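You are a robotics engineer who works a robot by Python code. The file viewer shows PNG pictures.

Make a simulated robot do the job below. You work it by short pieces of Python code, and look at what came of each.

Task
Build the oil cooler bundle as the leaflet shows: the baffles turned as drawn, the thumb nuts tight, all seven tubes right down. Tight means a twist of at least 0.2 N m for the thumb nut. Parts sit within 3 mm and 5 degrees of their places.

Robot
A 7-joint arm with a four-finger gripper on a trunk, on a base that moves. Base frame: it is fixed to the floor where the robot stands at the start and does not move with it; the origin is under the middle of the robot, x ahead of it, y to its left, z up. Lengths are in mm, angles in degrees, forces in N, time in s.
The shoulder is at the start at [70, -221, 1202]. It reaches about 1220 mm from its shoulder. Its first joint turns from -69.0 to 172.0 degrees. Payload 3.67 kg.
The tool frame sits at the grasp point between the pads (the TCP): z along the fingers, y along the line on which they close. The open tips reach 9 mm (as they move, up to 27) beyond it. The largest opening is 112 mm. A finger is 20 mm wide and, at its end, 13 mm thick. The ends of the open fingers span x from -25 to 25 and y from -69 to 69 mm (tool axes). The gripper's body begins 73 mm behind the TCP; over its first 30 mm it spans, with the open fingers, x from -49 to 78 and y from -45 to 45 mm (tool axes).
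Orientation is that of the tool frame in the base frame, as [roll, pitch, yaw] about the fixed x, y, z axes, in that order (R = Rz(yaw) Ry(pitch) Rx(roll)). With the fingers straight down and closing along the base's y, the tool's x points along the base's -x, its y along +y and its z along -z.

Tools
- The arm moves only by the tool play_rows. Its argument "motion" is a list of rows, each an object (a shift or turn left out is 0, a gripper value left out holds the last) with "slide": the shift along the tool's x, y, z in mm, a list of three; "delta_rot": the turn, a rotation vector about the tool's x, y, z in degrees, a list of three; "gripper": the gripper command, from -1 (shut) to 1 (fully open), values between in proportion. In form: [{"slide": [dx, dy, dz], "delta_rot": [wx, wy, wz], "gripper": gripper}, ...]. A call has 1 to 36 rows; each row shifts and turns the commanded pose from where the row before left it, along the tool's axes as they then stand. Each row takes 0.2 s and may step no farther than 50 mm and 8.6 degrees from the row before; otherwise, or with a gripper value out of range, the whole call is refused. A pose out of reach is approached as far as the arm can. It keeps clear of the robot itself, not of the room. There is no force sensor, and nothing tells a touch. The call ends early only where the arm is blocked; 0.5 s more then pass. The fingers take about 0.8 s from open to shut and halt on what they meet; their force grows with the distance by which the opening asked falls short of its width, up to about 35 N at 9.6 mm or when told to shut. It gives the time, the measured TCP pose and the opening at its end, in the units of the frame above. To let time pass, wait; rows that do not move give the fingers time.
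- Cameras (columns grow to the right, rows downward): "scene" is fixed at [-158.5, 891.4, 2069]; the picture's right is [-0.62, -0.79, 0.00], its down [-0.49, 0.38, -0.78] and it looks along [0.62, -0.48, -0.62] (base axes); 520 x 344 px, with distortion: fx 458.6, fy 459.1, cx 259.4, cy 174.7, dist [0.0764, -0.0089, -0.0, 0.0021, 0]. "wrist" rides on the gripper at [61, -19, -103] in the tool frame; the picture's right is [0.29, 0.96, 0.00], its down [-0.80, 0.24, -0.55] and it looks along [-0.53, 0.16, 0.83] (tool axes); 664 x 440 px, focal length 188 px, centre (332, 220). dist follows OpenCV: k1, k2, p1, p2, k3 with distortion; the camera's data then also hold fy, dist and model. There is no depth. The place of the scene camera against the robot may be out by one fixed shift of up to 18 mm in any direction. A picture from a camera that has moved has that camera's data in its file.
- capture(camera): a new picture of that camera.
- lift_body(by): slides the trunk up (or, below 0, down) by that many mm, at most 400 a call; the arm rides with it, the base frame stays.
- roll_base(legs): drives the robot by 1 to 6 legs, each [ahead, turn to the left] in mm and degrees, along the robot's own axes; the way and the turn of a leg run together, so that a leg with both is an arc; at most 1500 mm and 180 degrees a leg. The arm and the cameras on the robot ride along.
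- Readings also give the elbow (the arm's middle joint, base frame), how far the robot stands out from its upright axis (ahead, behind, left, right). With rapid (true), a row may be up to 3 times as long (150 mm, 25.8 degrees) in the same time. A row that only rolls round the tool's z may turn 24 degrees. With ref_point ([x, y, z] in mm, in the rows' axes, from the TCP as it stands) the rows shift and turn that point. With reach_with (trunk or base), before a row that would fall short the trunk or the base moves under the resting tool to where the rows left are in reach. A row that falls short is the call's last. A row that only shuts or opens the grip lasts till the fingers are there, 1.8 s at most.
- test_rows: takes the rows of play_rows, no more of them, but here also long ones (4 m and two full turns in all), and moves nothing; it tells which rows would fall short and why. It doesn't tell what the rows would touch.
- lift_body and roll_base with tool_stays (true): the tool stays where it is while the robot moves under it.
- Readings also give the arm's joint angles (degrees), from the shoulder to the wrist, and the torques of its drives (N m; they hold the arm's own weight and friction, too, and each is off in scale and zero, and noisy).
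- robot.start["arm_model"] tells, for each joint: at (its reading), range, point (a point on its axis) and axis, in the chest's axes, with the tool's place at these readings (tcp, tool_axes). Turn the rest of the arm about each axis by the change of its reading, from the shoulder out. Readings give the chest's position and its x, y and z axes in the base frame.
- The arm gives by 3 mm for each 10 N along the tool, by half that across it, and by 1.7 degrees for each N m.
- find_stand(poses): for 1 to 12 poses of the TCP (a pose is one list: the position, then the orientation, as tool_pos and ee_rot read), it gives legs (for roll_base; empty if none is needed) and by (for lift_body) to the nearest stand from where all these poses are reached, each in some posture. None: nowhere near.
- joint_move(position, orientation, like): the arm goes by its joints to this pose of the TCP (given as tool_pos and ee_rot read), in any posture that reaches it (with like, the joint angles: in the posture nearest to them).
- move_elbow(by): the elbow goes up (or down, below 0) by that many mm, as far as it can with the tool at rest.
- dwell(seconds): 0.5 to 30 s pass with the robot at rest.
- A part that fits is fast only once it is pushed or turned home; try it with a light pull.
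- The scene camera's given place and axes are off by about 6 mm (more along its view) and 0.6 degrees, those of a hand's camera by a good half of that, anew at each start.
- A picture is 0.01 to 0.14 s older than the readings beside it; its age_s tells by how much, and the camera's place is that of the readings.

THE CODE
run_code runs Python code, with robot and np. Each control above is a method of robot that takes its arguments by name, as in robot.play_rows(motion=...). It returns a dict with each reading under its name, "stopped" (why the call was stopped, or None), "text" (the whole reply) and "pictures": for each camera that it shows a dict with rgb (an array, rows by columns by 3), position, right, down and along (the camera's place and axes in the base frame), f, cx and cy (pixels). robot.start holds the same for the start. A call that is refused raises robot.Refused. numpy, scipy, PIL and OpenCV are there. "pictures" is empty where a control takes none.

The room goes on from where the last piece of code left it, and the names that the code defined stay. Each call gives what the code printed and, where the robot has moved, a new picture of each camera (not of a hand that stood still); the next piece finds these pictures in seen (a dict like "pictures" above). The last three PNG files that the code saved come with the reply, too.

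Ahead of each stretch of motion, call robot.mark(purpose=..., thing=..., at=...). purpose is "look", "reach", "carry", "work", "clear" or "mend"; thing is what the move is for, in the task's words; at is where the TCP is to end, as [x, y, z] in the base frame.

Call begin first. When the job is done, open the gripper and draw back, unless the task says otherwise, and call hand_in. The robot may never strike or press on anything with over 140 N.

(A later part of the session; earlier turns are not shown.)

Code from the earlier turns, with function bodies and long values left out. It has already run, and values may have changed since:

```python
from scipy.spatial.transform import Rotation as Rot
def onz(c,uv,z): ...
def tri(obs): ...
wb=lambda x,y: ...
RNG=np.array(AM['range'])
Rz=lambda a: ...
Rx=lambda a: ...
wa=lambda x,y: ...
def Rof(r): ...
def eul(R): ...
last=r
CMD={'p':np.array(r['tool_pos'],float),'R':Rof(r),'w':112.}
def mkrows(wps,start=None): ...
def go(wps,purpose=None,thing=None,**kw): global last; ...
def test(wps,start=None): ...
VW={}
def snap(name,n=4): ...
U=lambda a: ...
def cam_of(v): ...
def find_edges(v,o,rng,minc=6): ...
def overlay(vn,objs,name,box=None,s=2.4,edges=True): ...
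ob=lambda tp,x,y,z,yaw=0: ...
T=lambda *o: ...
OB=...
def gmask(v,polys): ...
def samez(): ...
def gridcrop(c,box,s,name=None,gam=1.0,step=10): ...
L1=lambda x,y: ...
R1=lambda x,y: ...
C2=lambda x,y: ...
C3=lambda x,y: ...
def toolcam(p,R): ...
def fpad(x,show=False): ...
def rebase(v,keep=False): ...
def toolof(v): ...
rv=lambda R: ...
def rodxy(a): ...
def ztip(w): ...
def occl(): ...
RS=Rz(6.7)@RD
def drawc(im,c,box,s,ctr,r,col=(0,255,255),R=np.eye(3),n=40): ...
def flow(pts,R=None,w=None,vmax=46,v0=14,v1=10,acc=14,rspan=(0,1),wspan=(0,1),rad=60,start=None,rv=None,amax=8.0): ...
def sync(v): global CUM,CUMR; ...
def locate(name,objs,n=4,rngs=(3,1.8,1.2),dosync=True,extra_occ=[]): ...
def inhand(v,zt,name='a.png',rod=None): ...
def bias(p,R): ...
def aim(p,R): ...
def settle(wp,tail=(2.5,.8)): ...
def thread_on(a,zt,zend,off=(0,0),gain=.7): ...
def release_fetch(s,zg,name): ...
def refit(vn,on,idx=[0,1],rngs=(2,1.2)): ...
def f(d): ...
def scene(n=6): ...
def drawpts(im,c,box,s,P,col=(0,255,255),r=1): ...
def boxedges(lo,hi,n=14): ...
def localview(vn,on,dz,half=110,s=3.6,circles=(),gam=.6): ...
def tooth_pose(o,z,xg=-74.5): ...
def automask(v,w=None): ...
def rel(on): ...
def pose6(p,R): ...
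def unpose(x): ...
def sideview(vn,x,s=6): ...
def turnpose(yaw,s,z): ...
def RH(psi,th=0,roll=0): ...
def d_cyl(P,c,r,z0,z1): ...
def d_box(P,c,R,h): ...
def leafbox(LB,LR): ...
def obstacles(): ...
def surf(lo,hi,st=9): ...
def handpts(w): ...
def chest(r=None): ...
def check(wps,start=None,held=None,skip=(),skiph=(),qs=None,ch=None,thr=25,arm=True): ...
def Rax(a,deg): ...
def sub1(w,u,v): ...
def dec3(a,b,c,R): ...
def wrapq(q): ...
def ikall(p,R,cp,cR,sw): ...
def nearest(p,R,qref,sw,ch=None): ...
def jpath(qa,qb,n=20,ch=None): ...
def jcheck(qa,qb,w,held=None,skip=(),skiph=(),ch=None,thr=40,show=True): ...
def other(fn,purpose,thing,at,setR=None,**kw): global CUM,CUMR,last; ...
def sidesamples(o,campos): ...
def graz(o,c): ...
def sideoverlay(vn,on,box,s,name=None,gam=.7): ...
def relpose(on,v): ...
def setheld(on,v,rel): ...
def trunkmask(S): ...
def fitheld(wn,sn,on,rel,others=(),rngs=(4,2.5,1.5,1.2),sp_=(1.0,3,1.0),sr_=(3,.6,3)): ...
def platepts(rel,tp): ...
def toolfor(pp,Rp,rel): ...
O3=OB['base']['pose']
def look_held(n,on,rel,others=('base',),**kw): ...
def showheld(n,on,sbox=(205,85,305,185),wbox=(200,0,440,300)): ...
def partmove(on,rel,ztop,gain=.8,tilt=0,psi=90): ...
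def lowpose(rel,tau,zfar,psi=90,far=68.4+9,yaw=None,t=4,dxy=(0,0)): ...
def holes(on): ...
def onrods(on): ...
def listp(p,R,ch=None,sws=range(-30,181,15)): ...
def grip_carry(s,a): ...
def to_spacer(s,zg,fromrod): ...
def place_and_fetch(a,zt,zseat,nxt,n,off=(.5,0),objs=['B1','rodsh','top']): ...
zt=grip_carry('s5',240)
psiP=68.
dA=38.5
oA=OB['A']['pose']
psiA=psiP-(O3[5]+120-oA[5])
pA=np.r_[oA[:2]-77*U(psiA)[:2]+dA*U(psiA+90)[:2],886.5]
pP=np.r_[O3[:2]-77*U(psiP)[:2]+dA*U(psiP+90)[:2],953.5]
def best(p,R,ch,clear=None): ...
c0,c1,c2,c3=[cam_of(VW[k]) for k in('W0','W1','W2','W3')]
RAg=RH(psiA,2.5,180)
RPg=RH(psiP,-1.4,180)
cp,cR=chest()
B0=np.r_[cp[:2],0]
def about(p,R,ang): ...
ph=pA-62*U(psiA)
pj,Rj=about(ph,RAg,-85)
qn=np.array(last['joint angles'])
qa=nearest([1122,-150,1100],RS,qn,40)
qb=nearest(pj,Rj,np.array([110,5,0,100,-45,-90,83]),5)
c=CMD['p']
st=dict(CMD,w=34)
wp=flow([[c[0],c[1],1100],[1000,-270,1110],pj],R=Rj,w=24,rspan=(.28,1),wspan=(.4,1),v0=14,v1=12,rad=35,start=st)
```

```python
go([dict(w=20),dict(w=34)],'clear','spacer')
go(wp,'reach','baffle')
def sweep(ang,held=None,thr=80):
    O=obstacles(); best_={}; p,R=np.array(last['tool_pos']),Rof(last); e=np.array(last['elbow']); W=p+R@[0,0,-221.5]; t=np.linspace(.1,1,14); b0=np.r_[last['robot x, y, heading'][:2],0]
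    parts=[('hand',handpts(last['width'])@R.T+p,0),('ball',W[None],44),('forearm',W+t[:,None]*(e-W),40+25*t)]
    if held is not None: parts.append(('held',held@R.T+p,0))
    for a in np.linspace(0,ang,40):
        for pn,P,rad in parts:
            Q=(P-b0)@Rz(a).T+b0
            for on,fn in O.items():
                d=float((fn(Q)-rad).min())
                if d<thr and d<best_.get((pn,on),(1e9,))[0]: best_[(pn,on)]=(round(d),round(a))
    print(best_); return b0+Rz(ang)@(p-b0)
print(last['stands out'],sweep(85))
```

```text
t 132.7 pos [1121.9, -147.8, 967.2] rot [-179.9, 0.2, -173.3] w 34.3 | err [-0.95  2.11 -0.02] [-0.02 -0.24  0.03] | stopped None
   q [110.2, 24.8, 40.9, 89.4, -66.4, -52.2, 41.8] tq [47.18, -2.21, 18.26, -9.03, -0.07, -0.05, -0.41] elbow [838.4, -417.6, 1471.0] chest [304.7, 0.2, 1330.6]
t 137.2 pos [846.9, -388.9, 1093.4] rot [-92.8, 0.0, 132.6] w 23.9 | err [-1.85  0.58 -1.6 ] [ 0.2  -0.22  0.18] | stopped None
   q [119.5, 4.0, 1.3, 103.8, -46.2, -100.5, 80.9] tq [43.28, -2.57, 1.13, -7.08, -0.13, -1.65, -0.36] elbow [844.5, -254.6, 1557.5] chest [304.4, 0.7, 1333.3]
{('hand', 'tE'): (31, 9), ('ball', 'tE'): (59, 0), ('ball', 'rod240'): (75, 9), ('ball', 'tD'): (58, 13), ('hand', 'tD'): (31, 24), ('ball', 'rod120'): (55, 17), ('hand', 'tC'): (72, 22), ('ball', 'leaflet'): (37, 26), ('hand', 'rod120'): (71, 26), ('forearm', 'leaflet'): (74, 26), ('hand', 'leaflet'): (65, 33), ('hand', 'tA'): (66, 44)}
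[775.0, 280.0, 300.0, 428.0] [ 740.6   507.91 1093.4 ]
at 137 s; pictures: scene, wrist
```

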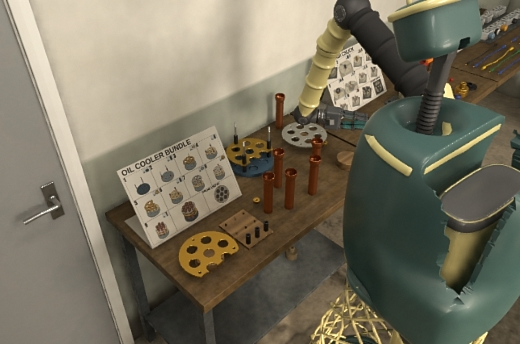

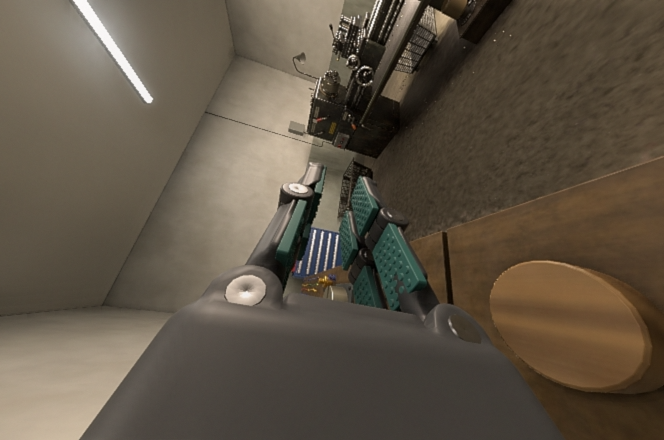

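```python
other(robot.roll_base,'reach','baffle',[741,508,1093],legs=[[0,85]])
print(last['robot x, y, heading'])
v=locate('W39',['A','s0','s1','s2'],n=6)
overlay('W39',['A','s0','s1','s2'],'a.png');
```

```text
t 141.3 pos [741.0, 504.6, 1094.2] rot [-92.7, -0.1, -142.7] w 23.9 | err [0. 0. 0.] [0. 0. 0.] | stopped None
   q [119.5, 3.9, 1.2, 103.8, -46.1, -100.4, 80.9] tq [43.24, -0.89, 0.88, -8.5, -0.23, -1.63, -0.19] elbow [606.5, 513.9, 1557.9] chest [305.8, 0.0, 1332.5]
[307.0, 3.0, 85.1]
W39 A:184,0.11 s0:19,0.28 s1:19,0.36 s2:17,0.47
  tool [ 741.15  505.72 1092.66] [ -92.93   -0.1  -142.55] d [-0.13  0.77 -0.54  0.19  0.17  0.14] -cmd [ 0.15  1.12 -1.54] [0.18 0.14 0.15] cum [ 0.15  1.12 -1.54] [0.18 0.14 0.15]
at 141 s; pictures: scene, wrist, a.png
```

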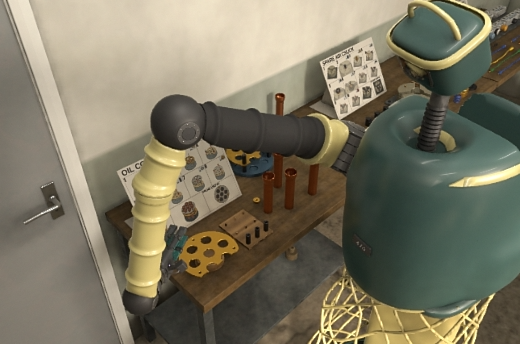

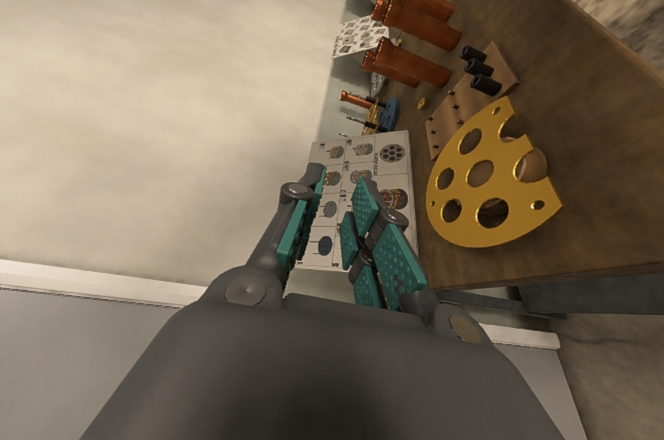

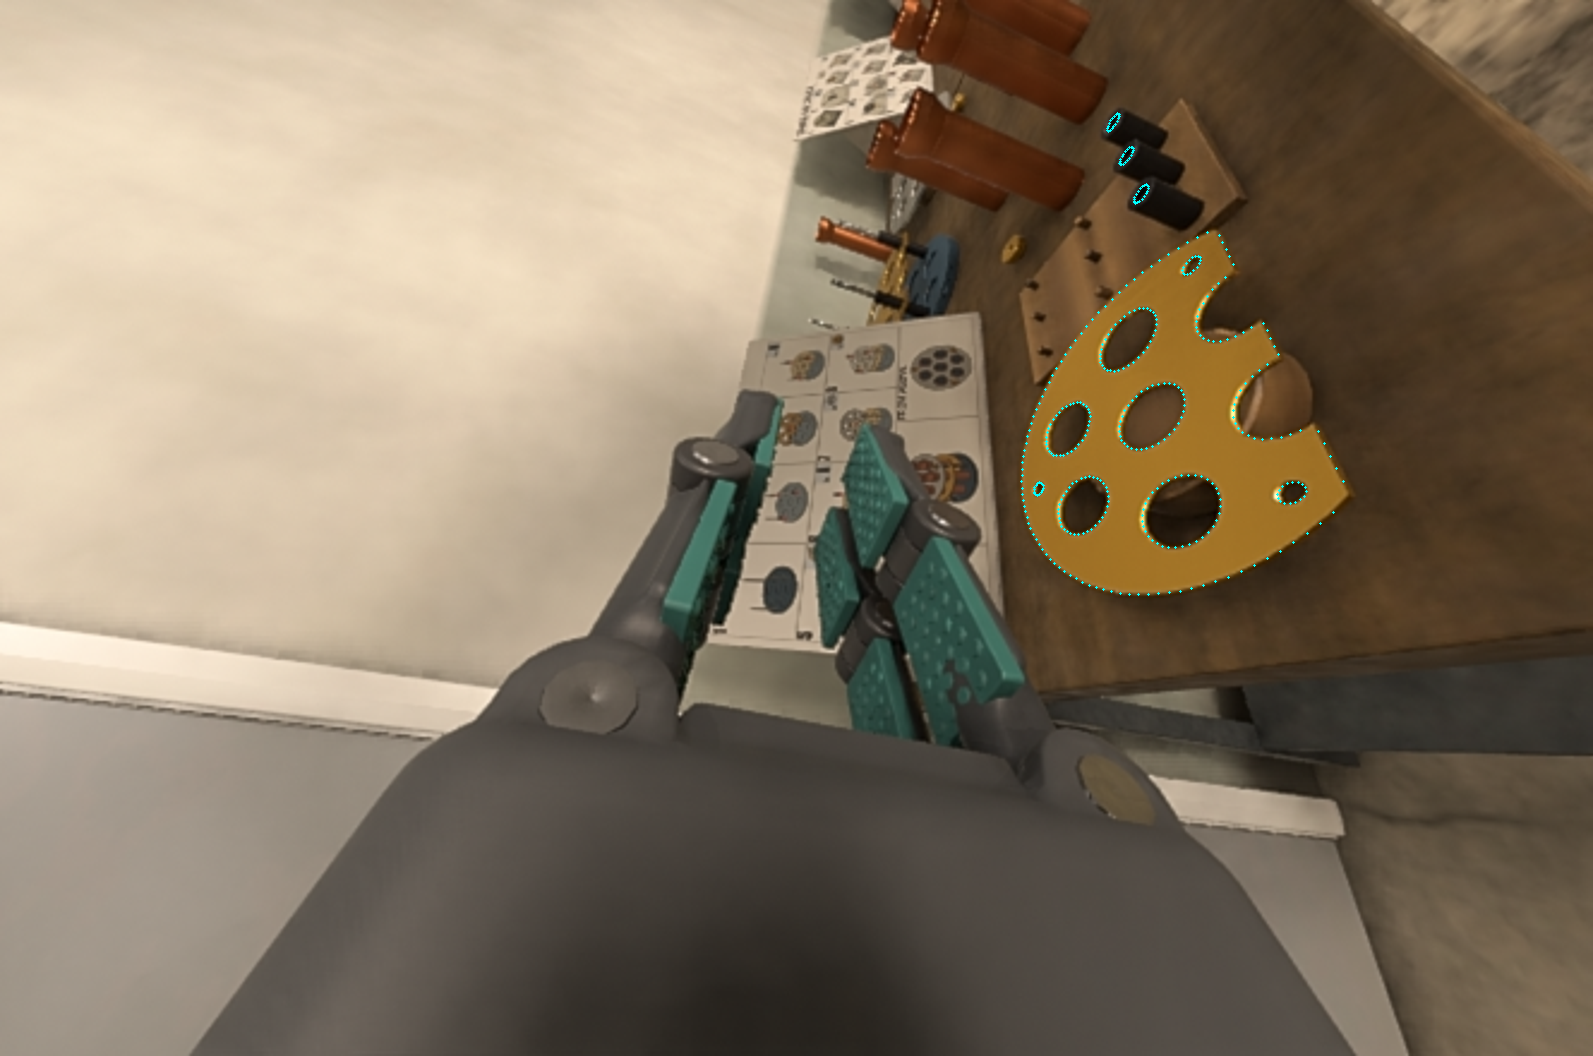

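```python
c39=cam_of(VW['W39']); print([onz(c39,wa(*uv),850) for uv in[(1040,692),(1300,662),(1590,628)]])
RAg=RH(psiA,2.2,180); pA[2]=886.6
pre=pA-58*U(psiA)+[0,0,1]
wp=settle(flow([pA-72*U(psiA)+[0,0,40],pA-70*U(psiA)+[0,0,3],pre],R=RAg,w=21,v0=14,v1=7,rad=12))
q=check(wp); test(wp); _,st=mkrows(wp); check([dict(p=pA,v=15)],start=st,qs=q)
go(wp,'reach','baffle')
v=locate('W40',['A','s0','s1','s2'],n=6)
sideoverlay('W40','A',(250,0,480,310),4,'a.png');
```

```text
[array([928.26, 523.52, 850.  ]), array([772.22, 504.43, 850.  ]), array([700.81, 495.54, 850.  ])]
10 rows; near: {('hand', 'A'): (10.0, 9), ('hand', 'bench'): (7.5, 9)}
  q min [ 97.42   3.04   1.35  87.6  -46.19 -99.8   81.24   0.  ] max [118.08   3.89   2.03 103.02 -45.58 -95.76  84.76   0.  ] end [ 97.43   3.51   1.61  88.14 -46.05 -95.76  84.76   0.  ] elbow [ 608.41  564.99 1363.56]
10 every row is in reach
4 rows; near: {('hand', 'bench'): (-3.4, 3), ('hand', 'A'): (8.0, 2), ('hand', 'blkA'): (2.0, 3)}
  q min [ 97.67   4.12  -0.6   89.61 -48.38 -94.55  85.28   0.  ] max [ 98.25   5.94   1.09  93.72 -46.59 -91.    86.81   0.  ] end [ 98.25   5.94  -0.6   93.72 -48.38 -91.    86.81   0.  ] elbow [ 631.45  560.56 1370.71]
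t 143.4 pos [744.3, 503.6, 888.4] rot [-92.2, 0.2, -142.8] w 20.4 | err [ 1.6  -0.49  0.8 ] [ 0.12 -0.16 -0.22] | stopped None
   q [97.7, 3.5, 1.4, 88.4, -45.8, -95.7, 84.8] tq [45.72, -0.47, 0.79, -4.32, -0.27, -1.81, -0.21] elbow [608.6, 566.4, 1364.9] chest [305.6, 0.1, 1331.1]
W40 A:88,0.15 s1:10,0.18 s2:10,0.11
  tool [742.98 503.13 886.59] [ -92.22    0.07 -142.86] d [-0.35  0.21 -0.91 -0.03  0.11 -0.04] -cmd [ 0.28 -0.96 -1.01] [ 0.06 -0.05 -0.28] cum [ 0.43  0.16 -2.55] [ 0.24  0.1  -0.13]
at 143 s; pictures: scene, wrist, a.png
```

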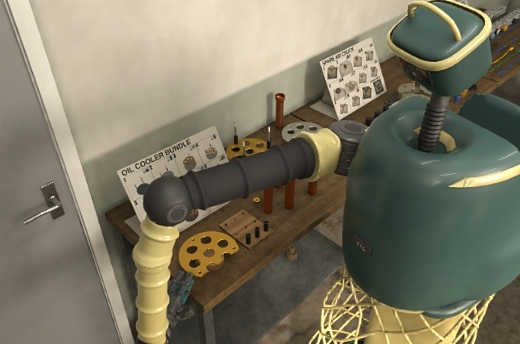

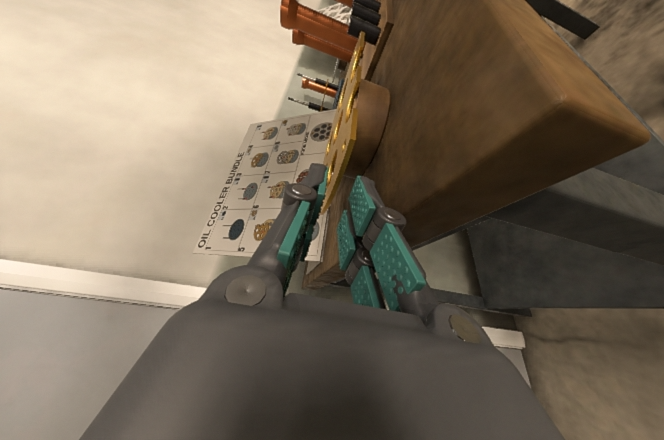

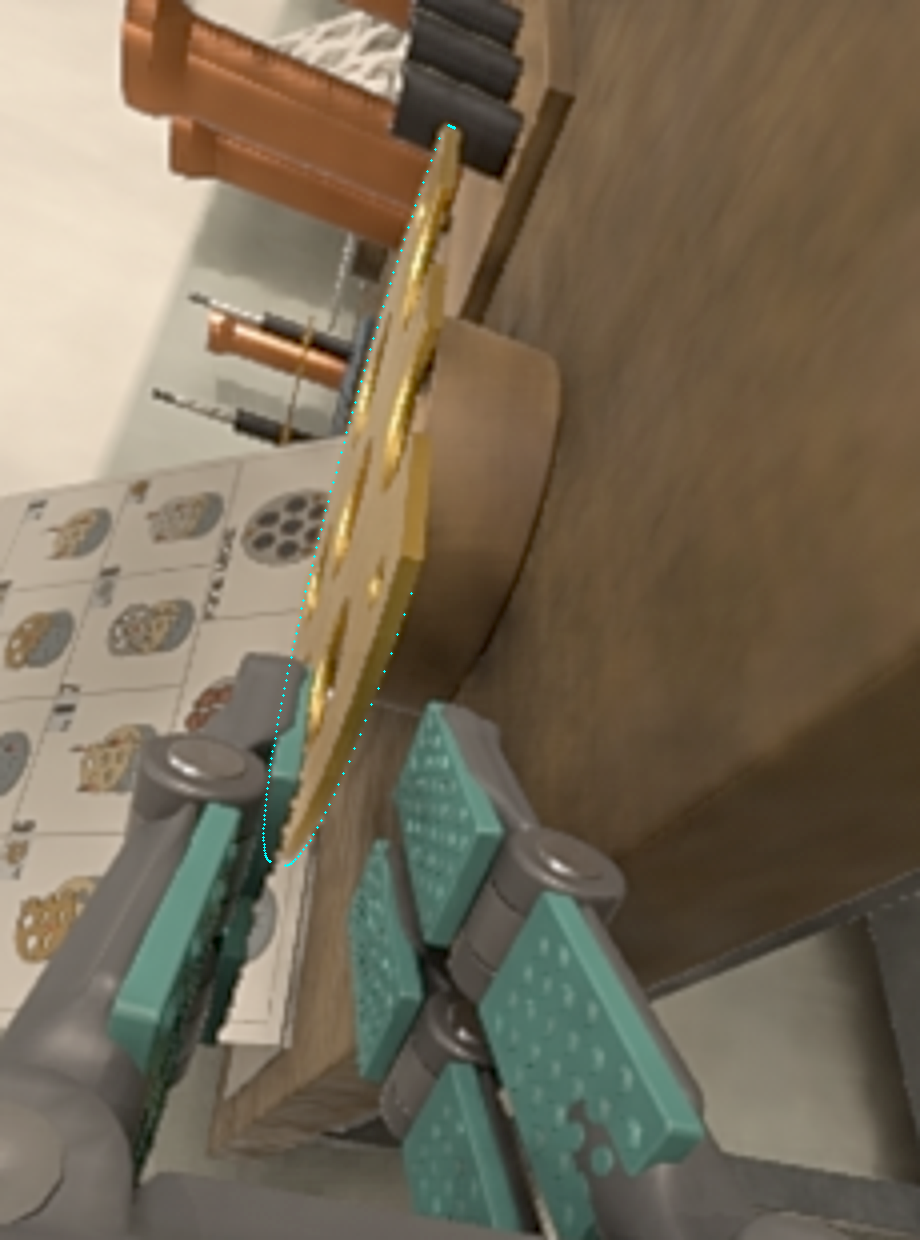

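```python
pg=pA-2.5*U(psiA); pg[2]=887.3
go(settle(flow([pg],R=RAg,vmax=18,v0=8,v1=6)),'reach','baffle')
v=locate('W41',['A'],n=6)
sideoverlay('W41','A',(250,0,480,310),4,'a.png'); print(relpose('A',v))
```

```text
t 144.9 pos [775.8, 461.4, 888.5] rot [-92.1, 0.0, -142.5] w 20.4 | err [-0.63  1.39  1.2 ] [-0.08 -0.06  0.08] | stopped None
   q [98.5, 5.7, -0.5, 93.6, -48.3, -91.3, 86.7] tq [44.56, -0.61, -0.7, -3.18, -0.17, -1.75, -0.45] elbow [628.1, 560.9, 1371.1] chest [305.9, 1.5, 1331.2]
W41 A:80,0.17
  tool [775.65 461.02 887.27] [ -92.3     0.07 -142.56] d [-0.48  0.21 -0.67  0.23  0.06 -0.06] -cmd [-0.77  1.01 -0.03] [0.13 0.   0.03] cum [-0.34  1.17 -2.59] [ 0.37  0.1  -0.1 ]
(array([38.54, -3.66, 80.67]), array([[-0.86, -0.51, -0.  ],
       [-0.02,  0.04, -1.  ],
       [ 0.51, -0.86, -0.04]]))
at 145 s; pictures: scene, wrist, a.png
```

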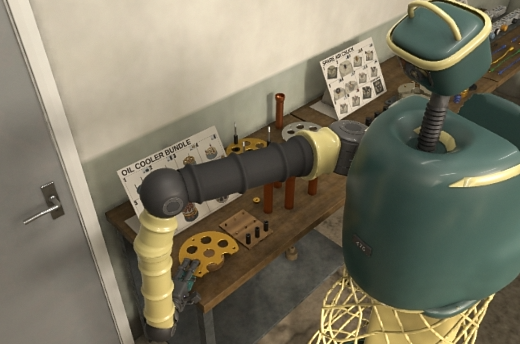

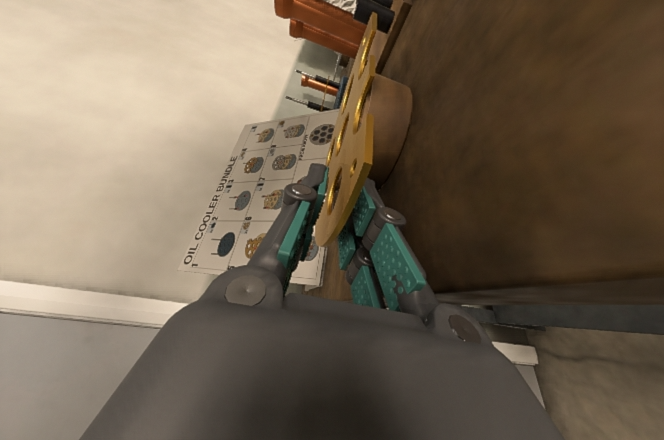

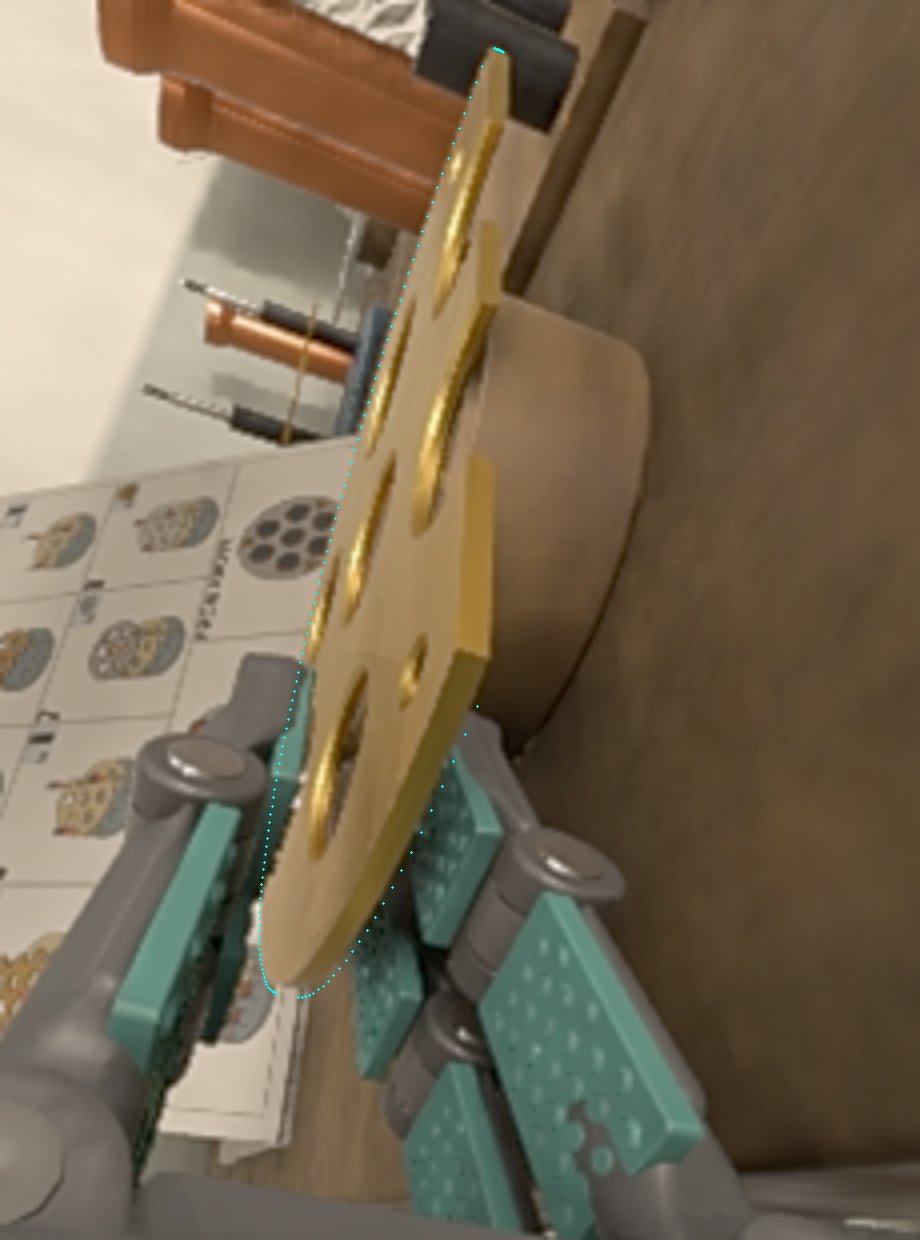

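```python
RELA=relpose('A',VW['W41']); RELA=(np.array([RELA[0][0],-2.0+2,RELA[0][2]]),Rx(-2.2-1.4)@RELA[1])
c=CMD['p'].copy(); c[2]=886.8
go([dict(p=c,w=12),dict(w=7),dict(w=0,R=RH(psiA,1.5,180)),dict(n=2)],'reach','baffle')
go(flow([c+[0,0,210]],R=RH(psiA,-1.2,180),rspan=(0,.15),v0=4,acc=7,v1=10,vmax=36,amax=3),'carry','baffle')
OB['A']['gone']=True; OB['Ah']=dict(type='baffle',pose=OB['A']['pose'].copy())
v=snap('W42',6); rebase(v); automask(v); v['occl']=occl(); setheld('Ah',v,RELA)
S=scene(10); VW['S42']=S; S['occl']=[]
REL=fitheld('W42','S42','Ah',RELA,sp_=(1.5,3,2),sr_=(3,1,3)); sync(v)
showheld('42','Ah',sbox=(130,160,240,270),wbox=(250,0,480,300))
```

```text
t 146.5 pos [776.3, 460.9, 888.1] rot [-91.2, 0.2, -142.6] w 3.8 | err [ 0.65 -0.12  1.3 ] [-0.12 -0.34 -0.02] | stopped None
   q [98.1, 5.5, -0.8, 93.3, -48.0, -91.9, 86.6] tq [44.85, -0.77, -1.89, -3.55, -0.2, -2.31, -0.32] elbow [629.3, 563.0, 1369.1] chest [305.9, 1.6, 1331.2]
t 149.2 pos [776.8, 461.8, 1098.1] rot [-89.1, 0.2, -142.7] w 3.8 | err [1.15 0.78 1.3 ] [ 0.36  0.02 -0.12] | stopped None
   q [119.8, 4.6, -2.9, 108.7, -48.6, -98.1, 81.9] tq [45.17, -2.78, -2.85, -5.94, -0.35, -3.93, -0.5] elbow [618.4, 512.5, 1557.9] chest [307.1, 1.2, 1334.1]
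{'W42/Ah': (60, 0.35), 'S42/Ah': (165, 0.14)}
  part [ 793.88  374.39 1097.75] [1.08 0.54 7.07] sd [0.71 0.46 0.65 0.18 0.22 0.36] | in hand [38.73  0.12 79.55] [-0.71 -0.27 -0.09] | tool [ 776.51  461.15 1096.91] [ -89.19    0.25 -142.72] d [-0.51  0.24 -0.68  0.1   0.07 -0.05]
at 149 s; pictures: scene, wrist, b.png, a.png
```

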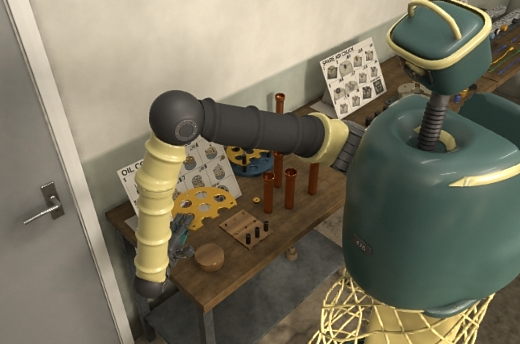

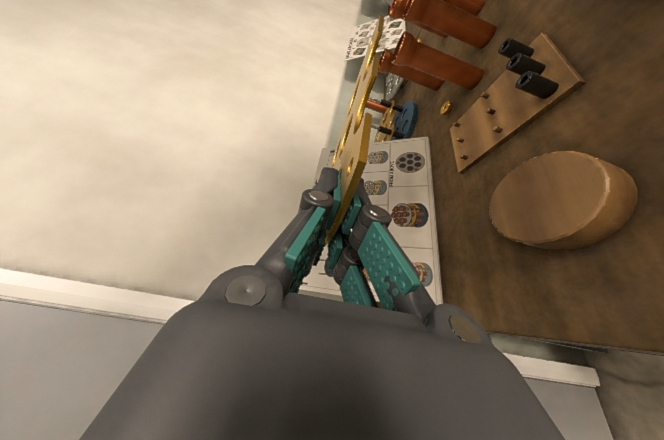

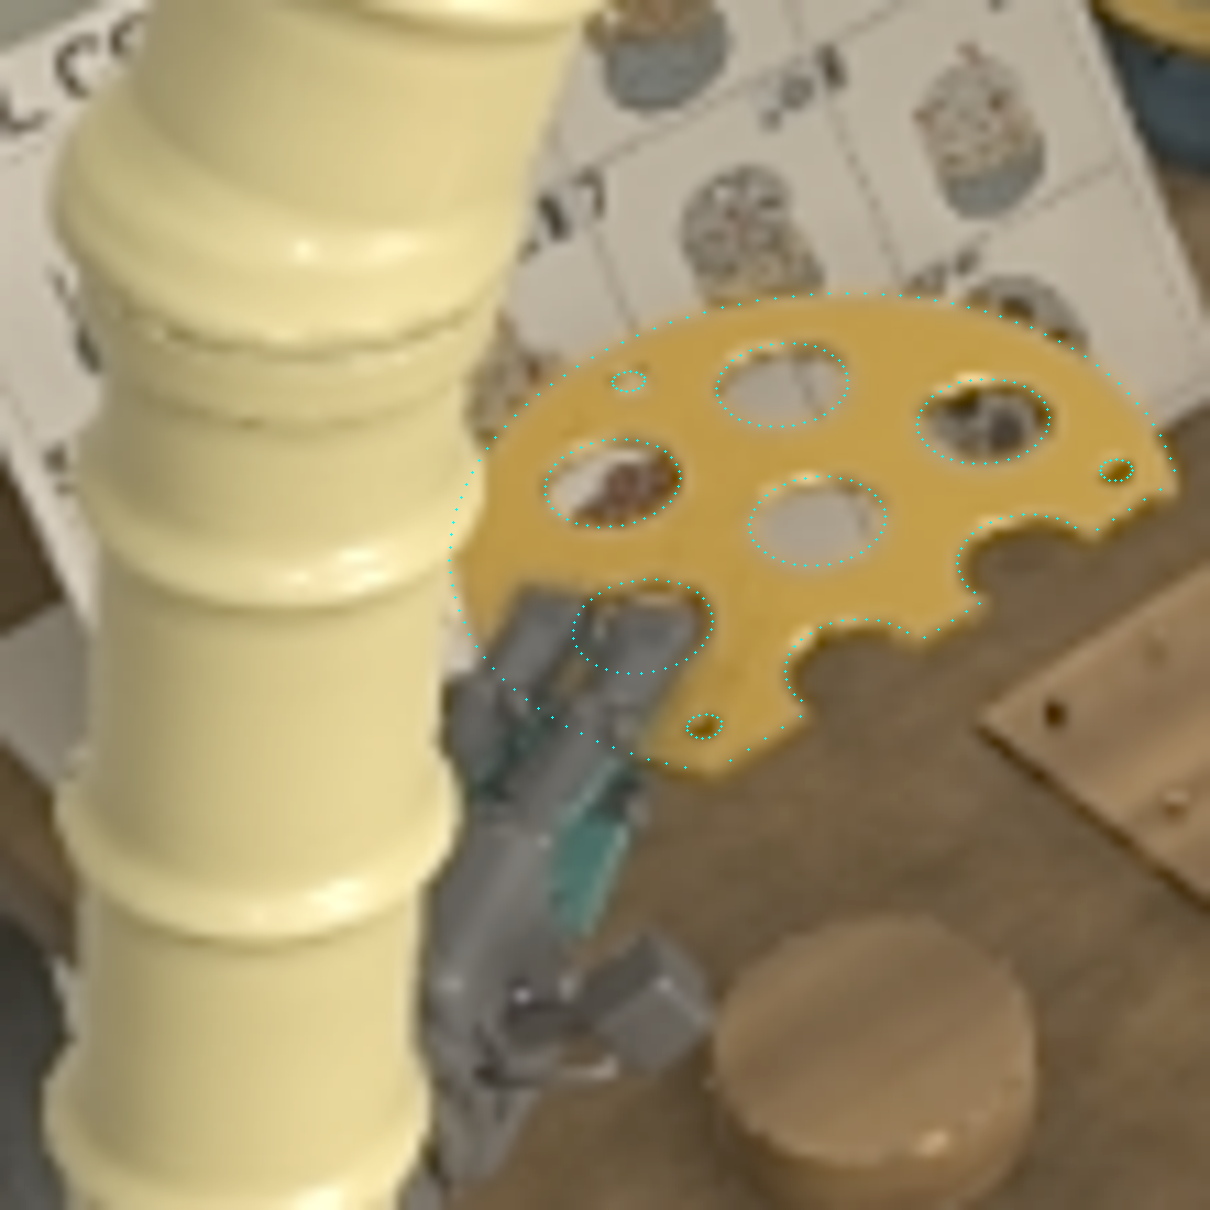

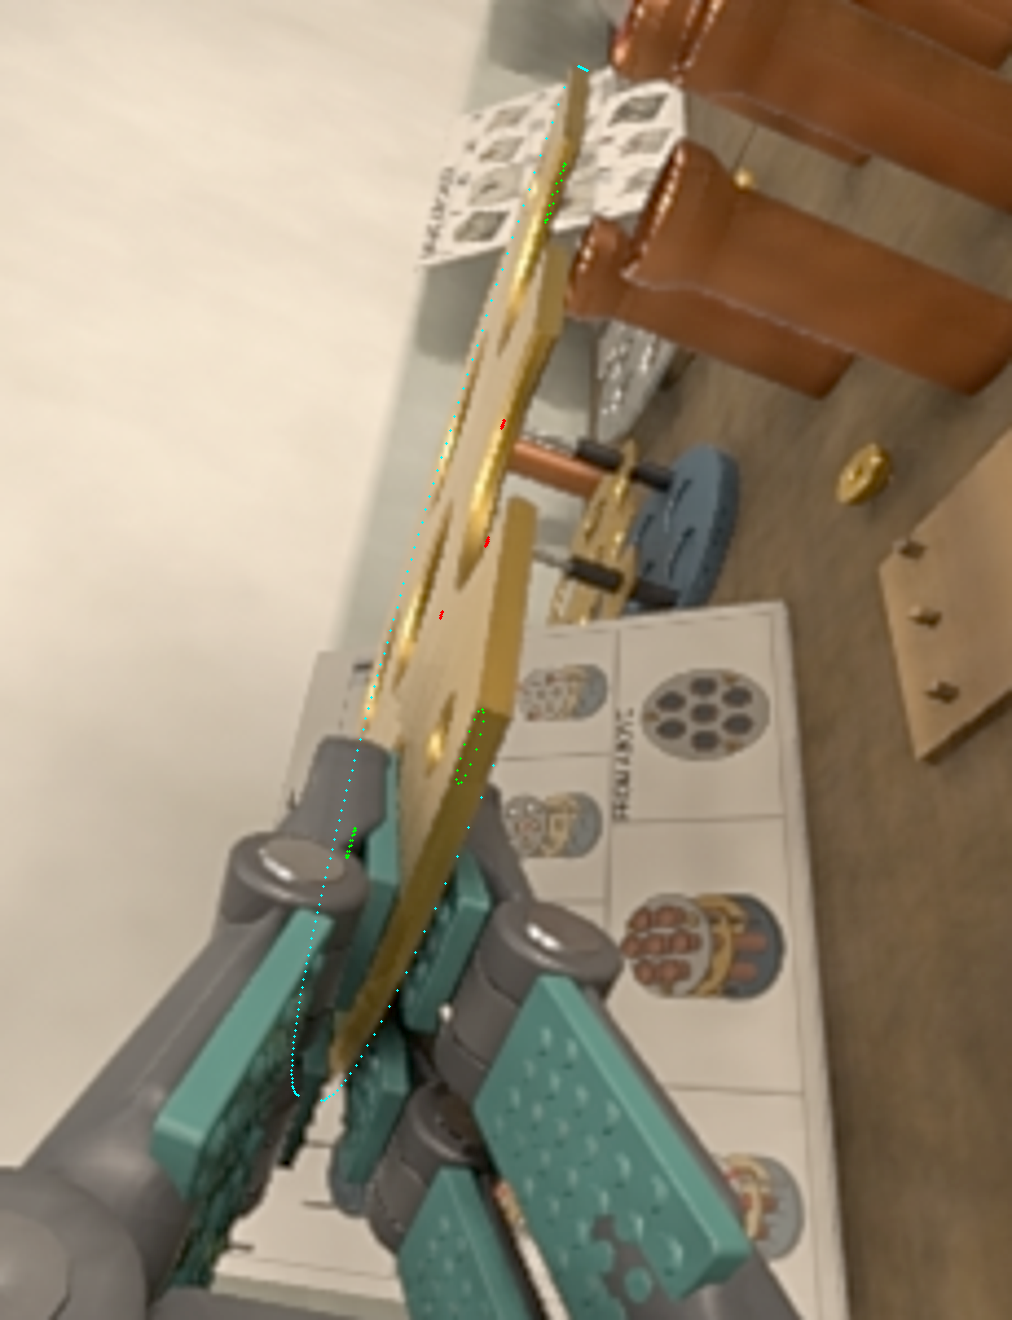

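```python
import inspect
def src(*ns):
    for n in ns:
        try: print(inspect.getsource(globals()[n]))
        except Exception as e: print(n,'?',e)
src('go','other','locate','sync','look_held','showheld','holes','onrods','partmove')
```

```text
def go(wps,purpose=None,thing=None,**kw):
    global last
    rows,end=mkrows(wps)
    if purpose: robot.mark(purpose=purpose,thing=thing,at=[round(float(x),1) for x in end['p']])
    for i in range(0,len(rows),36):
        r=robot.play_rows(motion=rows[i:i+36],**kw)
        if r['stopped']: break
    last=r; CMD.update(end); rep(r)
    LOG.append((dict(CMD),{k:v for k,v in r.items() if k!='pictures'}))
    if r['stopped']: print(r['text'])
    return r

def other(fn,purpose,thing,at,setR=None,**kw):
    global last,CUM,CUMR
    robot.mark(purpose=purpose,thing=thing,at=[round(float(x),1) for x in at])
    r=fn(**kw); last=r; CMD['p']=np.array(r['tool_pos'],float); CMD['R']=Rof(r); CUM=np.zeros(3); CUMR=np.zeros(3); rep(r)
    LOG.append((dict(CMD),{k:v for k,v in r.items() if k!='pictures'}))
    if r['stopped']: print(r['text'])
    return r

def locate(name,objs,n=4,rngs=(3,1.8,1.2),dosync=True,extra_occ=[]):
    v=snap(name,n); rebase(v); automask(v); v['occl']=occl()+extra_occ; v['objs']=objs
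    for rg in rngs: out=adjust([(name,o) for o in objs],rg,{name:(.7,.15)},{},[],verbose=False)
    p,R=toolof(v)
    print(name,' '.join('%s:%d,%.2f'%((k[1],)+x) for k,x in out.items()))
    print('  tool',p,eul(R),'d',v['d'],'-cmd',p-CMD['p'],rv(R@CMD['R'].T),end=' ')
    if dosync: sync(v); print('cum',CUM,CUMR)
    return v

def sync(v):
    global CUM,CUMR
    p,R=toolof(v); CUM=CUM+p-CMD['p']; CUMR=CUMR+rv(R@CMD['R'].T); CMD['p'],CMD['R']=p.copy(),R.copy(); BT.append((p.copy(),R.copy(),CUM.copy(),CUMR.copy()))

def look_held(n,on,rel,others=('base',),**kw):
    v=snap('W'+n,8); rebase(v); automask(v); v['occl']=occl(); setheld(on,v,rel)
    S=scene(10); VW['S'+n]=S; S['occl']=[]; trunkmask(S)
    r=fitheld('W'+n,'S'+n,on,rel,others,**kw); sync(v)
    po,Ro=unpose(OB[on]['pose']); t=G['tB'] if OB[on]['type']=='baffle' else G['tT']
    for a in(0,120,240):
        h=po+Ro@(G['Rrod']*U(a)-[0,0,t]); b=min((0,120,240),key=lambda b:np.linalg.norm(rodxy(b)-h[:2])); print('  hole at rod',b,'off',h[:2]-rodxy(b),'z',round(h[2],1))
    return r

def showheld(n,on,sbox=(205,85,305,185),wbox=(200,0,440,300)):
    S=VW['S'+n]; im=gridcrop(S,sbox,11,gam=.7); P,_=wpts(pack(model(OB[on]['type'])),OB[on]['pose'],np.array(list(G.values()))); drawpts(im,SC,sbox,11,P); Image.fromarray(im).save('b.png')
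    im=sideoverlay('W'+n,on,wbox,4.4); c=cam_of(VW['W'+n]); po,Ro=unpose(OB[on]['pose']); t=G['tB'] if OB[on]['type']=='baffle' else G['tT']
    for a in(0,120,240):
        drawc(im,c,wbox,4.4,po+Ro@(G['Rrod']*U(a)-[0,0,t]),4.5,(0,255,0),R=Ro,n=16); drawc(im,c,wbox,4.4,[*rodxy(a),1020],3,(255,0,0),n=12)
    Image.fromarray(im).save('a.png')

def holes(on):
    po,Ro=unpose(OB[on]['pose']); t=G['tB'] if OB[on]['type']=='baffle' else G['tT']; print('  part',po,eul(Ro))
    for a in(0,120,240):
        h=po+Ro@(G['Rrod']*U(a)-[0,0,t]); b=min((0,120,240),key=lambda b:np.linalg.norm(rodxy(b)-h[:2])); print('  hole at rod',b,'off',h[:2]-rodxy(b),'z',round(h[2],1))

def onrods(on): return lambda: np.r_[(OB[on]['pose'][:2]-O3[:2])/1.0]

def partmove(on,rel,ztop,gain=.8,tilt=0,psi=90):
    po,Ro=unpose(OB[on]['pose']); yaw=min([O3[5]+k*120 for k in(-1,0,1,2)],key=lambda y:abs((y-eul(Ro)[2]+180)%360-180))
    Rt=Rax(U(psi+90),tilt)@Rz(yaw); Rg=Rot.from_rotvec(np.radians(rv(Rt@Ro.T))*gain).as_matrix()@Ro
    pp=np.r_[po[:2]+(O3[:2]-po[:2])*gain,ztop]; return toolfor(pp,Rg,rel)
at 149 s; pictures: none, as the robot has not moved
```

```python
HP=platepts(REL,'baffle')
pt=sweep(-80,held=HP); print(pt)
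b0=np.r_[last['robot x, y, heading'][:2],0]
cp,cR=chest(); ch2=(b0+Rz(-80)@(cp-b0),Rz(-80)@cR)
st=dict(p=pt,R=Rz(-80)@CMD['R'],w=CMD['w'])
pf,Rf=toolfor([O3[0],O3[1],1020+4+16],Rz(127.54),REL); print(pf,eul(Rf),np.degrees(np.arctan2(Rf[1,2],Rf[0,2])))
print('plate centre after turn',st['p']+st['R']@REL[0])
listp(pf,Rf,ch2,sws=range(-15,120,15))
pl,Rl=toolfor([O3[0],O3[1],955.4],Rz(127.54),REL)
listp(pl,Rl,ch2,sws=range(-15,120,15))
```

```text
{('held', 'tA'): (69, -23), ('held', 'tB'): (69, -31), ('held', 'tD'): (69, -35), ('hand', 'tA'): (64, -45), ('held', 'tC'): (69, -43), ('ball', 'leaflet'): (53, -55), ('hand', 'tD'): (30, -64), ('held', 'tE'): (69, -51), ('hand', 'leaflet'): (80, -47), ('hand', 'tC'): (70, -68), ('hand', 'tE'): (30, -80), ('ball', 'rod120'): (62, -62), ('ball', 'tD'): (36, -68), ('forearm', 'tD'): (77, -68), ('ball', 'tE'): (42, -80), ('forearm', 'tE'): (80, -80)}
[ 840.41 -379.99 1098.1 ]
[1089.64 -129.78 1037.45] [-87.99   0.17 -22.24] 67.75443112290466
plate centre after turn [ 757.98 -412.16 1098.93]
 sw -15 [ 111.    4.  -16.  101.  110. -101.  104.] margin 14 elbow [ 894. -217. 1483.]
 sw -15 [111.   4. -16. 101. -70. 101. -76.] margin 14 elbow [ 894. -217. 1483.]
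 sw 0 [113.  15.  -6. 101. 101. -90. 101.] margin 25 elbow [ 880. -310. 1494.]
 sw 0 [113.  15.  -6. 101. -79.  90. -79.] margin 25 elbow [ 880. -310. 1494.]
 sw 15 [113.  26.   4. 101.  92. -78. 100.] margin 37 elbow [ 857. -400. 1483.]
 sw 15 [113.  26.   4. 101. -88.  78. -80.] margin 37 elbow [ 857. -400. 1483.]
 sw 30 [111.  37.  15. 101.  83. -66. 100.] margin 43 elbow [ 824. -482. 1450.]
 sw 30 [111.  37.  15. 101. -97.  66. -80.] margin 43 elbow [ 824. -482. 1450.]
 sw 45 [105.  48.  29. 101.  72. -54. 103.] margin 43 elbow [ 785. -551. 1399.]
 sw 45 [ 105.   48.   29.  101. -108.   54.  -77.] margin 43 elbow [ 785. -551. 1399.]
 sw 60 [ 94.  56.  48. 101.  59. -43. 110.] margin 43 elbow [ 741. -600. 1331.]
 sw 60 [  94.   56.   48.  101. -121.   43.  -70.] margin 43 elbow [ 741. -600. 1331.]
 sw 75 [ 75.  62.  74. 101.  40. -34. 122.] margin 43 elbow [ 697. -628. 1253.]
 sw 75 [  75.   62.   74.  101. -140.   34.  -58.] margin 24 elbow [ 697. -628. 1253.]
 sw 90 [ 52.  62. 105. 101.  14. -29. 142.] margin 30 elbow [ 654. -632. 1169.]
 sw 105 [ 32.  56. 132. 101. -17. -29. 167.] margin 5 elbow [ 616. -612. 1085.]
 sw 105 [ 32.  56. 132. 101. 163.  29. -13.] margin 1 elbow [ 616. -612. 1085.]
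 sw -15 [ 102.    6.  -14.   94.  111. -101.  102.] margin 14 elbow [ 910. -226. 1404.]
 sw -15 [102.   6. -14.  94. -69. 101. -78.] margin 14 elbow [ 910. -226. 1404.]
 sw 0 [103.  16.  -4.  94. 101. -90.  99.] margin 25 elbow [ 899. -313. 1414.]
 sw 0 [103.  16.  -4.  94. -79.  90. -81.] margin 25 elbow [ 899. -313. 1414.]
 sw 15 [103.  26.   7.  94.  91. -79.  98.] margin 36 elbow [ 875. -398. 1404.]
 sw 15 [103.  26.   7.  94. -89.  79. -82.] margin 36 elbow [ 875. -398. 1404.]
 sw 30 [100.  37.  19.  94.  81. -68.  98.] margin 47 elbow [ 842. -475. 1375.]
 sw 30 [100.  37.  19.  94. -99.  68. -82.] margin 47 elbow [ 842. -475. 1375.]
 sw 45 [ 94.  46.  34.  94.  70. -57. 101.] margin 50 elbow [ 800. -539. 1329.]
 sw 45 [  94.   46.   34.   94. -110.   57.  -79.] margin 50 elbow [ 800. -539. 1329.]
 sw 60 [ 83.  54.  54.  94.  56. -47. 108.] margin 50 elbow [ 753. -584. 1269.]
 sw 60 [  83.   54.   54.   94. -124.   47.  -72.] margin 40 elbow [ 753. -584. 1269.]
 sw 75 [ 65.  58.  79.  94.  38. -38. 120.] margin 50 elbow [ 703. -609. 1200.]
 sw 75 [  65.   58.   79.   94. -142.   38.  -60.] margin 22 elbow [ 703. -609. 1200.]
 sw 90 [ 45.  58. 106.  94.  14. -33. 137.] margin 35 elbow [ 655. -611. 1125.]
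 sw 105 [ 29.  53. 130.  94. -14. -33. 158.] margin 14 elbow [ 612. -591. 1050.]
at 149 s; pictures: none, as the robot has not moved
```

```python
from scipy.interpolate import PchipInterpolator as PC
def head(R): return np.degrees(np.arctan2(R[1,2],R[0,2]))
def swing(st,pf,Rf,mid,n=None):
    h0=head(st['R']); h1=head(Rf); 
    while h1<h0: h1+=360
    W0=st['p']-221.5*st['R'][:,2]; W1=pf-221.5*Rf[:,2]
    hs=[h0]+[m[0] for m in mid]+[h1]; Ws=np.array([W0]+[m[1] for m in mid]+[W1],float); f=PC(hs,Ws)
    Rend=Rz(h1-h0)@st['R']; dr=Rot.from_matrix(Rf@Rend.T).as_rotvec()
    def pose(h):
        R=Rot.from_rotvec(dr*np.clip((h-h1+40)/40,0,1)).as_matrix()@Rz(h-h0)@st['R']; return f(h)+221.5*R[:,2],R
    H=np.linspace(h0,h1,800); P=np.array([pose(h)[0] for h in H]); cost=np.r_[0,np.cumsum(np.maximum(np.linalg.norm(np.diff(P,axis=0),axis=1)/46,np.diff(H)/8.1))]
    ramp=[.35,.7]; tail=[.75,.5,.3,.12,.04]; m=int(np.ceil(cost[-1]-sum(ramp)-sum(tail))); v=np.r_[ramp,np.ones(m),tail]; ss=np.cumsum(v)*cost[-1]/v.sum()
    return [dict(p=pose(h)[0],R=pose(h)[1],v=49.5,a=8.55) for h in np.interp(ss,cost,H)]
mid=[(-70,[930,-260,1100]),(-5,[885,-285,1100]),(35,[920,-310,1088])]
wp=swing(st,pf,Rf,mid)
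q=check(wp,start=st,held=HP,ch=ch2,thr=60)
for w_ in wp[::2]: print(np.round(w_['p']),round(head(w_['R'])),np.round(w_['p']+w_['R']@REL[0]))
```

```text
29 rows; near: {('hand', 'tE'): (30.6, 0), ('neck', 'tE'): (36.1, 23), ('ball', 'tE'): (31.3, 5), ('held', 'wall'): (36.8, 20), ('forearm', 'tE'): (-62.2, 24), ('forearm', 'tC'): (-63.6, 23), ('hand', 'rod240'): (11.0, 28), ('held', 'rod0'): (17.2, 28), ('held', 'rod240'): (17.2, 28), ('forearm', 'tA'): (34.4, 22), ('forearm', 'tB'): (-31.8, 22), ('forearm', 'tD'): (51.8, 22), ('held', 'rod120'): (17.2, 28), ('forearm', 'top'): (51.7, 28), ('forearm', 'bench'): (53.9, 28)}
  q min [  39.95  -23.   -120.91   90.08 -164.   -115.     80.71    0.  ] max [120.55   4.45  -3.28 122.1  -51.16 -77.34 172.   137.27] end [  39.95  -23.   -120.91   90.08 -129.93 -115.    172.     99.35] elbow [707.22  -9.33 969.82]
[ 846. -390. 1098.] -130 [ 765. -426. 1099.]
[ 875. -429. 1100.] -116 [ 806. -484. 1101.]
[ 918. -460. 1102.] -100 [ 867. -532. 1103.]
[ 966. -473. 1103.] -84 [ 936. -556. 1104.]
[1013. -466. 1103.] -68 [1007. -554. 1104.]
[1052. -441. 1103.] -51 [1071. -527. 1104.]
[1080. -401. 1103.] -35 [1123. -478. 1104.]
[1098. -351. 1103.] -19 [1161. -413. 1104.]
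[1106. -297. 1103.] -3 [1184. -339. 1104.]
[1110. -244. 1100.] 13 [1196. -263. 1101.]
[1105. -197. 1094.] 30 [1194. -191. 1095.]
[1095. -159. 1082.] 46 [1178. -129. 1083.]
[1091. -137. 1055.] 60 [1164.  -87. 1057.]
[1090. -131. 1040.] 66 [1157.  -73. 1043.]
[1090. -130. 1037.] 68 [1156.  -71. 1040.]
at 149 s; pictures: none, as the robot has not moved
```

```python
for sw in (0,30,50):
    q=np.array(last['joint angles'],float); print('sw',sw)
    for w_ in wp[::3]+[wp[-1]]:
        S=ikall(np.array(w_['p']),w_['R'],*ch2,sw); s_=min(S,key=lambda s:np.abs((s[0]-q+180)%360-180).sum()); q=s_[0]; print('  ',round(head(w_['R'])),q.round(0),round(s_[1]),s_[2].round(0))
print(RNG.T)
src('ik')
```

```text
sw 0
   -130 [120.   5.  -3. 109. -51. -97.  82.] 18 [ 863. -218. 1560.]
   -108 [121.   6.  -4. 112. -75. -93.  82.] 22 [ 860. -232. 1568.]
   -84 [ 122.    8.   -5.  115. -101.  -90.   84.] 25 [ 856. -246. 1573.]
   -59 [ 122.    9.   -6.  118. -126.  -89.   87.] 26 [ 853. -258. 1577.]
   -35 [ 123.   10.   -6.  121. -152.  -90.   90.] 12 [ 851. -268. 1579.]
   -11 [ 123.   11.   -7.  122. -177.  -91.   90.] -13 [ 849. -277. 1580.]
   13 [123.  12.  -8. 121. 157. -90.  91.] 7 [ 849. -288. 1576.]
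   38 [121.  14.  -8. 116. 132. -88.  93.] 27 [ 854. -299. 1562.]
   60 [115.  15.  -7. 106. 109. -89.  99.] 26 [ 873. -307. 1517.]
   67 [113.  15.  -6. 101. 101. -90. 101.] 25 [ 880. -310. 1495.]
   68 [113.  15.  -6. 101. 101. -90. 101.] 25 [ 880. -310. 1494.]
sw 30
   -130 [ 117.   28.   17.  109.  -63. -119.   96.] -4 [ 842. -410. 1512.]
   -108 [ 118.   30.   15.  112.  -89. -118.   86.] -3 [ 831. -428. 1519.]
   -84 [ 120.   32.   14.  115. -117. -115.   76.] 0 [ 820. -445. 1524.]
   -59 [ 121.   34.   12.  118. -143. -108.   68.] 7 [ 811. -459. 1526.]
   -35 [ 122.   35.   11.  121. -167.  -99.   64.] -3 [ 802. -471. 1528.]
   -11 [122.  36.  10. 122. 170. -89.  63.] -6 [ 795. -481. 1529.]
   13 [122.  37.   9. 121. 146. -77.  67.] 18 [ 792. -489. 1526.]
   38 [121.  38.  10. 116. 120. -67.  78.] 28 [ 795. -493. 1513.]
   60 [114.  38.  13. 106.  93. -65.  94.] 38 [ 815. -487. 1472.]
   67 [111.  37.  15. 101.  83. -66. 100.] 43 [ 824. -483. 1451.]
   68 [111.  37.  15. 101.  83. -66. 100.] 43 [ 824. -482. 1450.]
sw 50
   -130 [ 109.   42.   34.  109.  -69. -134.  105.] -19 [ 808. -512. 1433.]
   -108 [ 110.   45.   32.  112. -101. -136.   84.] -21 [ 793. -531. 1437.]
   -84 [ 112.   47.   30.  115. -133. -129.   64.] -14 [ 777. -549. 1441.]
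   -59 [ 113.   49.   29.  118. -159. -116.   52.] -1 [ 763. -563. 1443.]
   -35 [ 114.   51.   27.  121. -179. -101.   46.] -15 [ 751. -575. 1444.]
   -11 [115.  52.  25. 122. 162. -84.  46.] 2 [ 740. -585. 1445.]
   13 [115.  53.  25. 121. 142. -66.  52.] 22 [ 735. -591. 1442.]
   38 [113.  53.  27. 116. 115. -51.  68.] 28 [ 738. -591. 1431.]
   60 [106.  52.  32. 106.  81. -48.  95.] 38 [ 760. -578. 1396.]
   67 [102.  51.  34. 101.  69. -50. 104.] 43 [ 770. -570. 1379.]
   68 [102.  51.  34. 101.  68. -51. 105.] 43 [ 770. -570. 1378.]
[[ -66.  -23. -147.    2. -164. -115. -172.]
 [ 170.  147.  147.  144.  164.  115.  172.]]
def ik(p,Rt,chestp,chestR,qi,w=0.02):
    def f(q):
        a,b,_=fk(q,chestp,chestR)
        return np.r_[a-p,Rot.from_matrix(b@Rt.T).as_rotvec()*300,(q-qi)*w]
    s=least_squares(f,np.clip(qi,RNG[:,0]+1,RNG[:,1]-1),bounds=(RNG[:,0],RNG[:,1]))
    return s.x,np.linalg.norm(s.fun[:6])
at 149 s; pictures: none, as the robot has not moved
```

```python
def swing(st,pf,Rf,mid,sg=1,blend=40):
    h0=head(st['R']); D=(sg*(head(Rf)-h0))%360
    W0=st['p']-221.5*st['R'][:,2]; W1=pf-221.5*Rf[:,2]
    f=PC([0]+[m[0] for m in mid]+[D],np.array([W0]+[m[1] for m in mid]+[W1],float))
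    dr=Rot.from_matrix(Rf@(Rz(sg*D)@st['R']).T).as_rotvec()
    def pose(h):
        R=Rot.from_rotvec(dr*np.clip((h-D+blend)/blend,0,1)).as_matrix()@Rz(sg*h)@st['R']; return f(h)+221.5*R[:,2],R
    H=np.linspace(0,D,800); P=np.array([pose(h)[0] for h in H]); cost=np.r_[0,np.cumsum(np.maximum(np.linalg.norm(np.diff(P,axis=0),axis=1)/46,np.diff(H)/8.1))]
    ramp=[.35,.7]; tail=[.75,.5,.3,.12,.04]; m=int(np.ceil(cost[-1]-sum(ramp)-sum(tail))); v=np.r_[ramp,np.ones(m),tail]; ss=np.cumsum(v)*cost[-1]/v.sum()
    return [dict(p=pose(h)[0],R=pose(h)[1],v=49.5,a=8.55) for h in np.interp(ss,cost,H)]
mid=[(50,[965,-270,1102]),(100,[985,-325,1102]),(135,[1000,-335,1090])]
wp=swing(st,pf,Rf,mid,-1)
q=check(wp,start=st,held=HP,ch=ch2,thr=60)
for sw in (0,15):
    q=np.array(last['joint angles'],float); print('sw',sw)
    for w_ in wp[::3]+[wp[-1]]:
        S=ikall(np.array(w_['p']),w_['R'],*ch2,sw); s_=min(S,key=lambda s:np.abs((s[0]-q+180)%360-180).sum()); q=s_[0]; print('  ',round(head(w_['R'])),q.round(0),round(s_[1]),np.round(w_['p']+w_['R']@REL[0]))
```

```text
24 rows; near: {('hand', 'tE'): (30.3, 0), ('neck', 'tE'): (38.2, 0), ('ball', 'tE'): (36.6, 3), ('hand', 'tC'): (52.9, 10), ('hand', 'tD'): (51.3, 18), ('held', 'leaflet'): (39.9, 18), ('held', 'tD'): (47.0, 19), ('held', 'rod120'): (17.2, 23), ('hand', 'rod240'): (11.0, 23), ('held', 'rod240'): (17.2, 23), ('held', 'rod0'): (17.2, 23)}
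  q min [ 112.42    5.16   -3.02  100.78  -45.97 -100.16   82.74    0.  ] max [121.98  30.68   8.05 112.24  88.5  -73.21 107.39   0.  ] end [112.42  30.68   8.05 100.78  88.5  -73.21  99.64   0.  ] elbow [ 844.6  -434.36 1472.1 ]
sw 0
   -136 [120.   5.  -3. 109. -46. -98.  83.] 17 [ 746. -403. 1100.]
   -157 [121.   7.  -4. 111. -26. -99.  86.] 16 [ 679. -323. 1104.]
   178 [ 121.    9.   -6.  112.   -4. -100.   90.] 15 [ 665. -222. 1106.]
   154 [ 121.   12.   -7.  111.   17. -100.   93.] 15 [ 717. -133. 1106.]
   130 [ 121.   14.   -8.  109.   40. -100.   98.] 15 [ 820.  -68. 1106.]
   106 [120.  14.  -8. 107.  64. -97. 102.] 18 [ 950.  -33. 1101.]
   82 [117.  15.  -7. 104.  87. -92. 102.] 23 [1085.  -43. 1080.]
   69 [113.  15.  -6. 101. 100. -90. 101.] 25 [1149.  -68. 1044.]
   68 [113.  15.  -6. 101. 101. -90. 101.] 25 [1156.  -71. 1040.]
sw 15
   -136 [ 120.   17.    7.  109.  -52. -108.   91.] 7 [ 746. -403. 1100.]
   -157 [ 121.   19.    5.  111.  -31. -105.   98.] 10 [ 679. -323. 1104.]
   178 [ 122.   21.    3.  112.  -10. -101.  103.] 14 [ 665. -222. 1106.]
   154 [122.  24.   2. 111.  11. -97. 106.] 18 [ 717. -133. 1106.]
   130 [122.  25.   1. 109.  33. -92. 108.] 23 [ 820.  -68. 1106.]
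   106 [121.  26.   1. 107.  55. -86. 108.] 29 [ 950.  -33. 1101.]
   82 [118.  26.   2. 104.  79. -80. 104.] 35 [1085.  -43. 1080.]
   69 [113.  26.   4. 101.  91. -78. 100.] 37 [1149.  -68. 1044.]
   68 [113.  26.   4. 101.  92. -78. 100.] 37 [1156.  -71. 1040.]
at 149 s; pictures: none, as the robot has not moved
```

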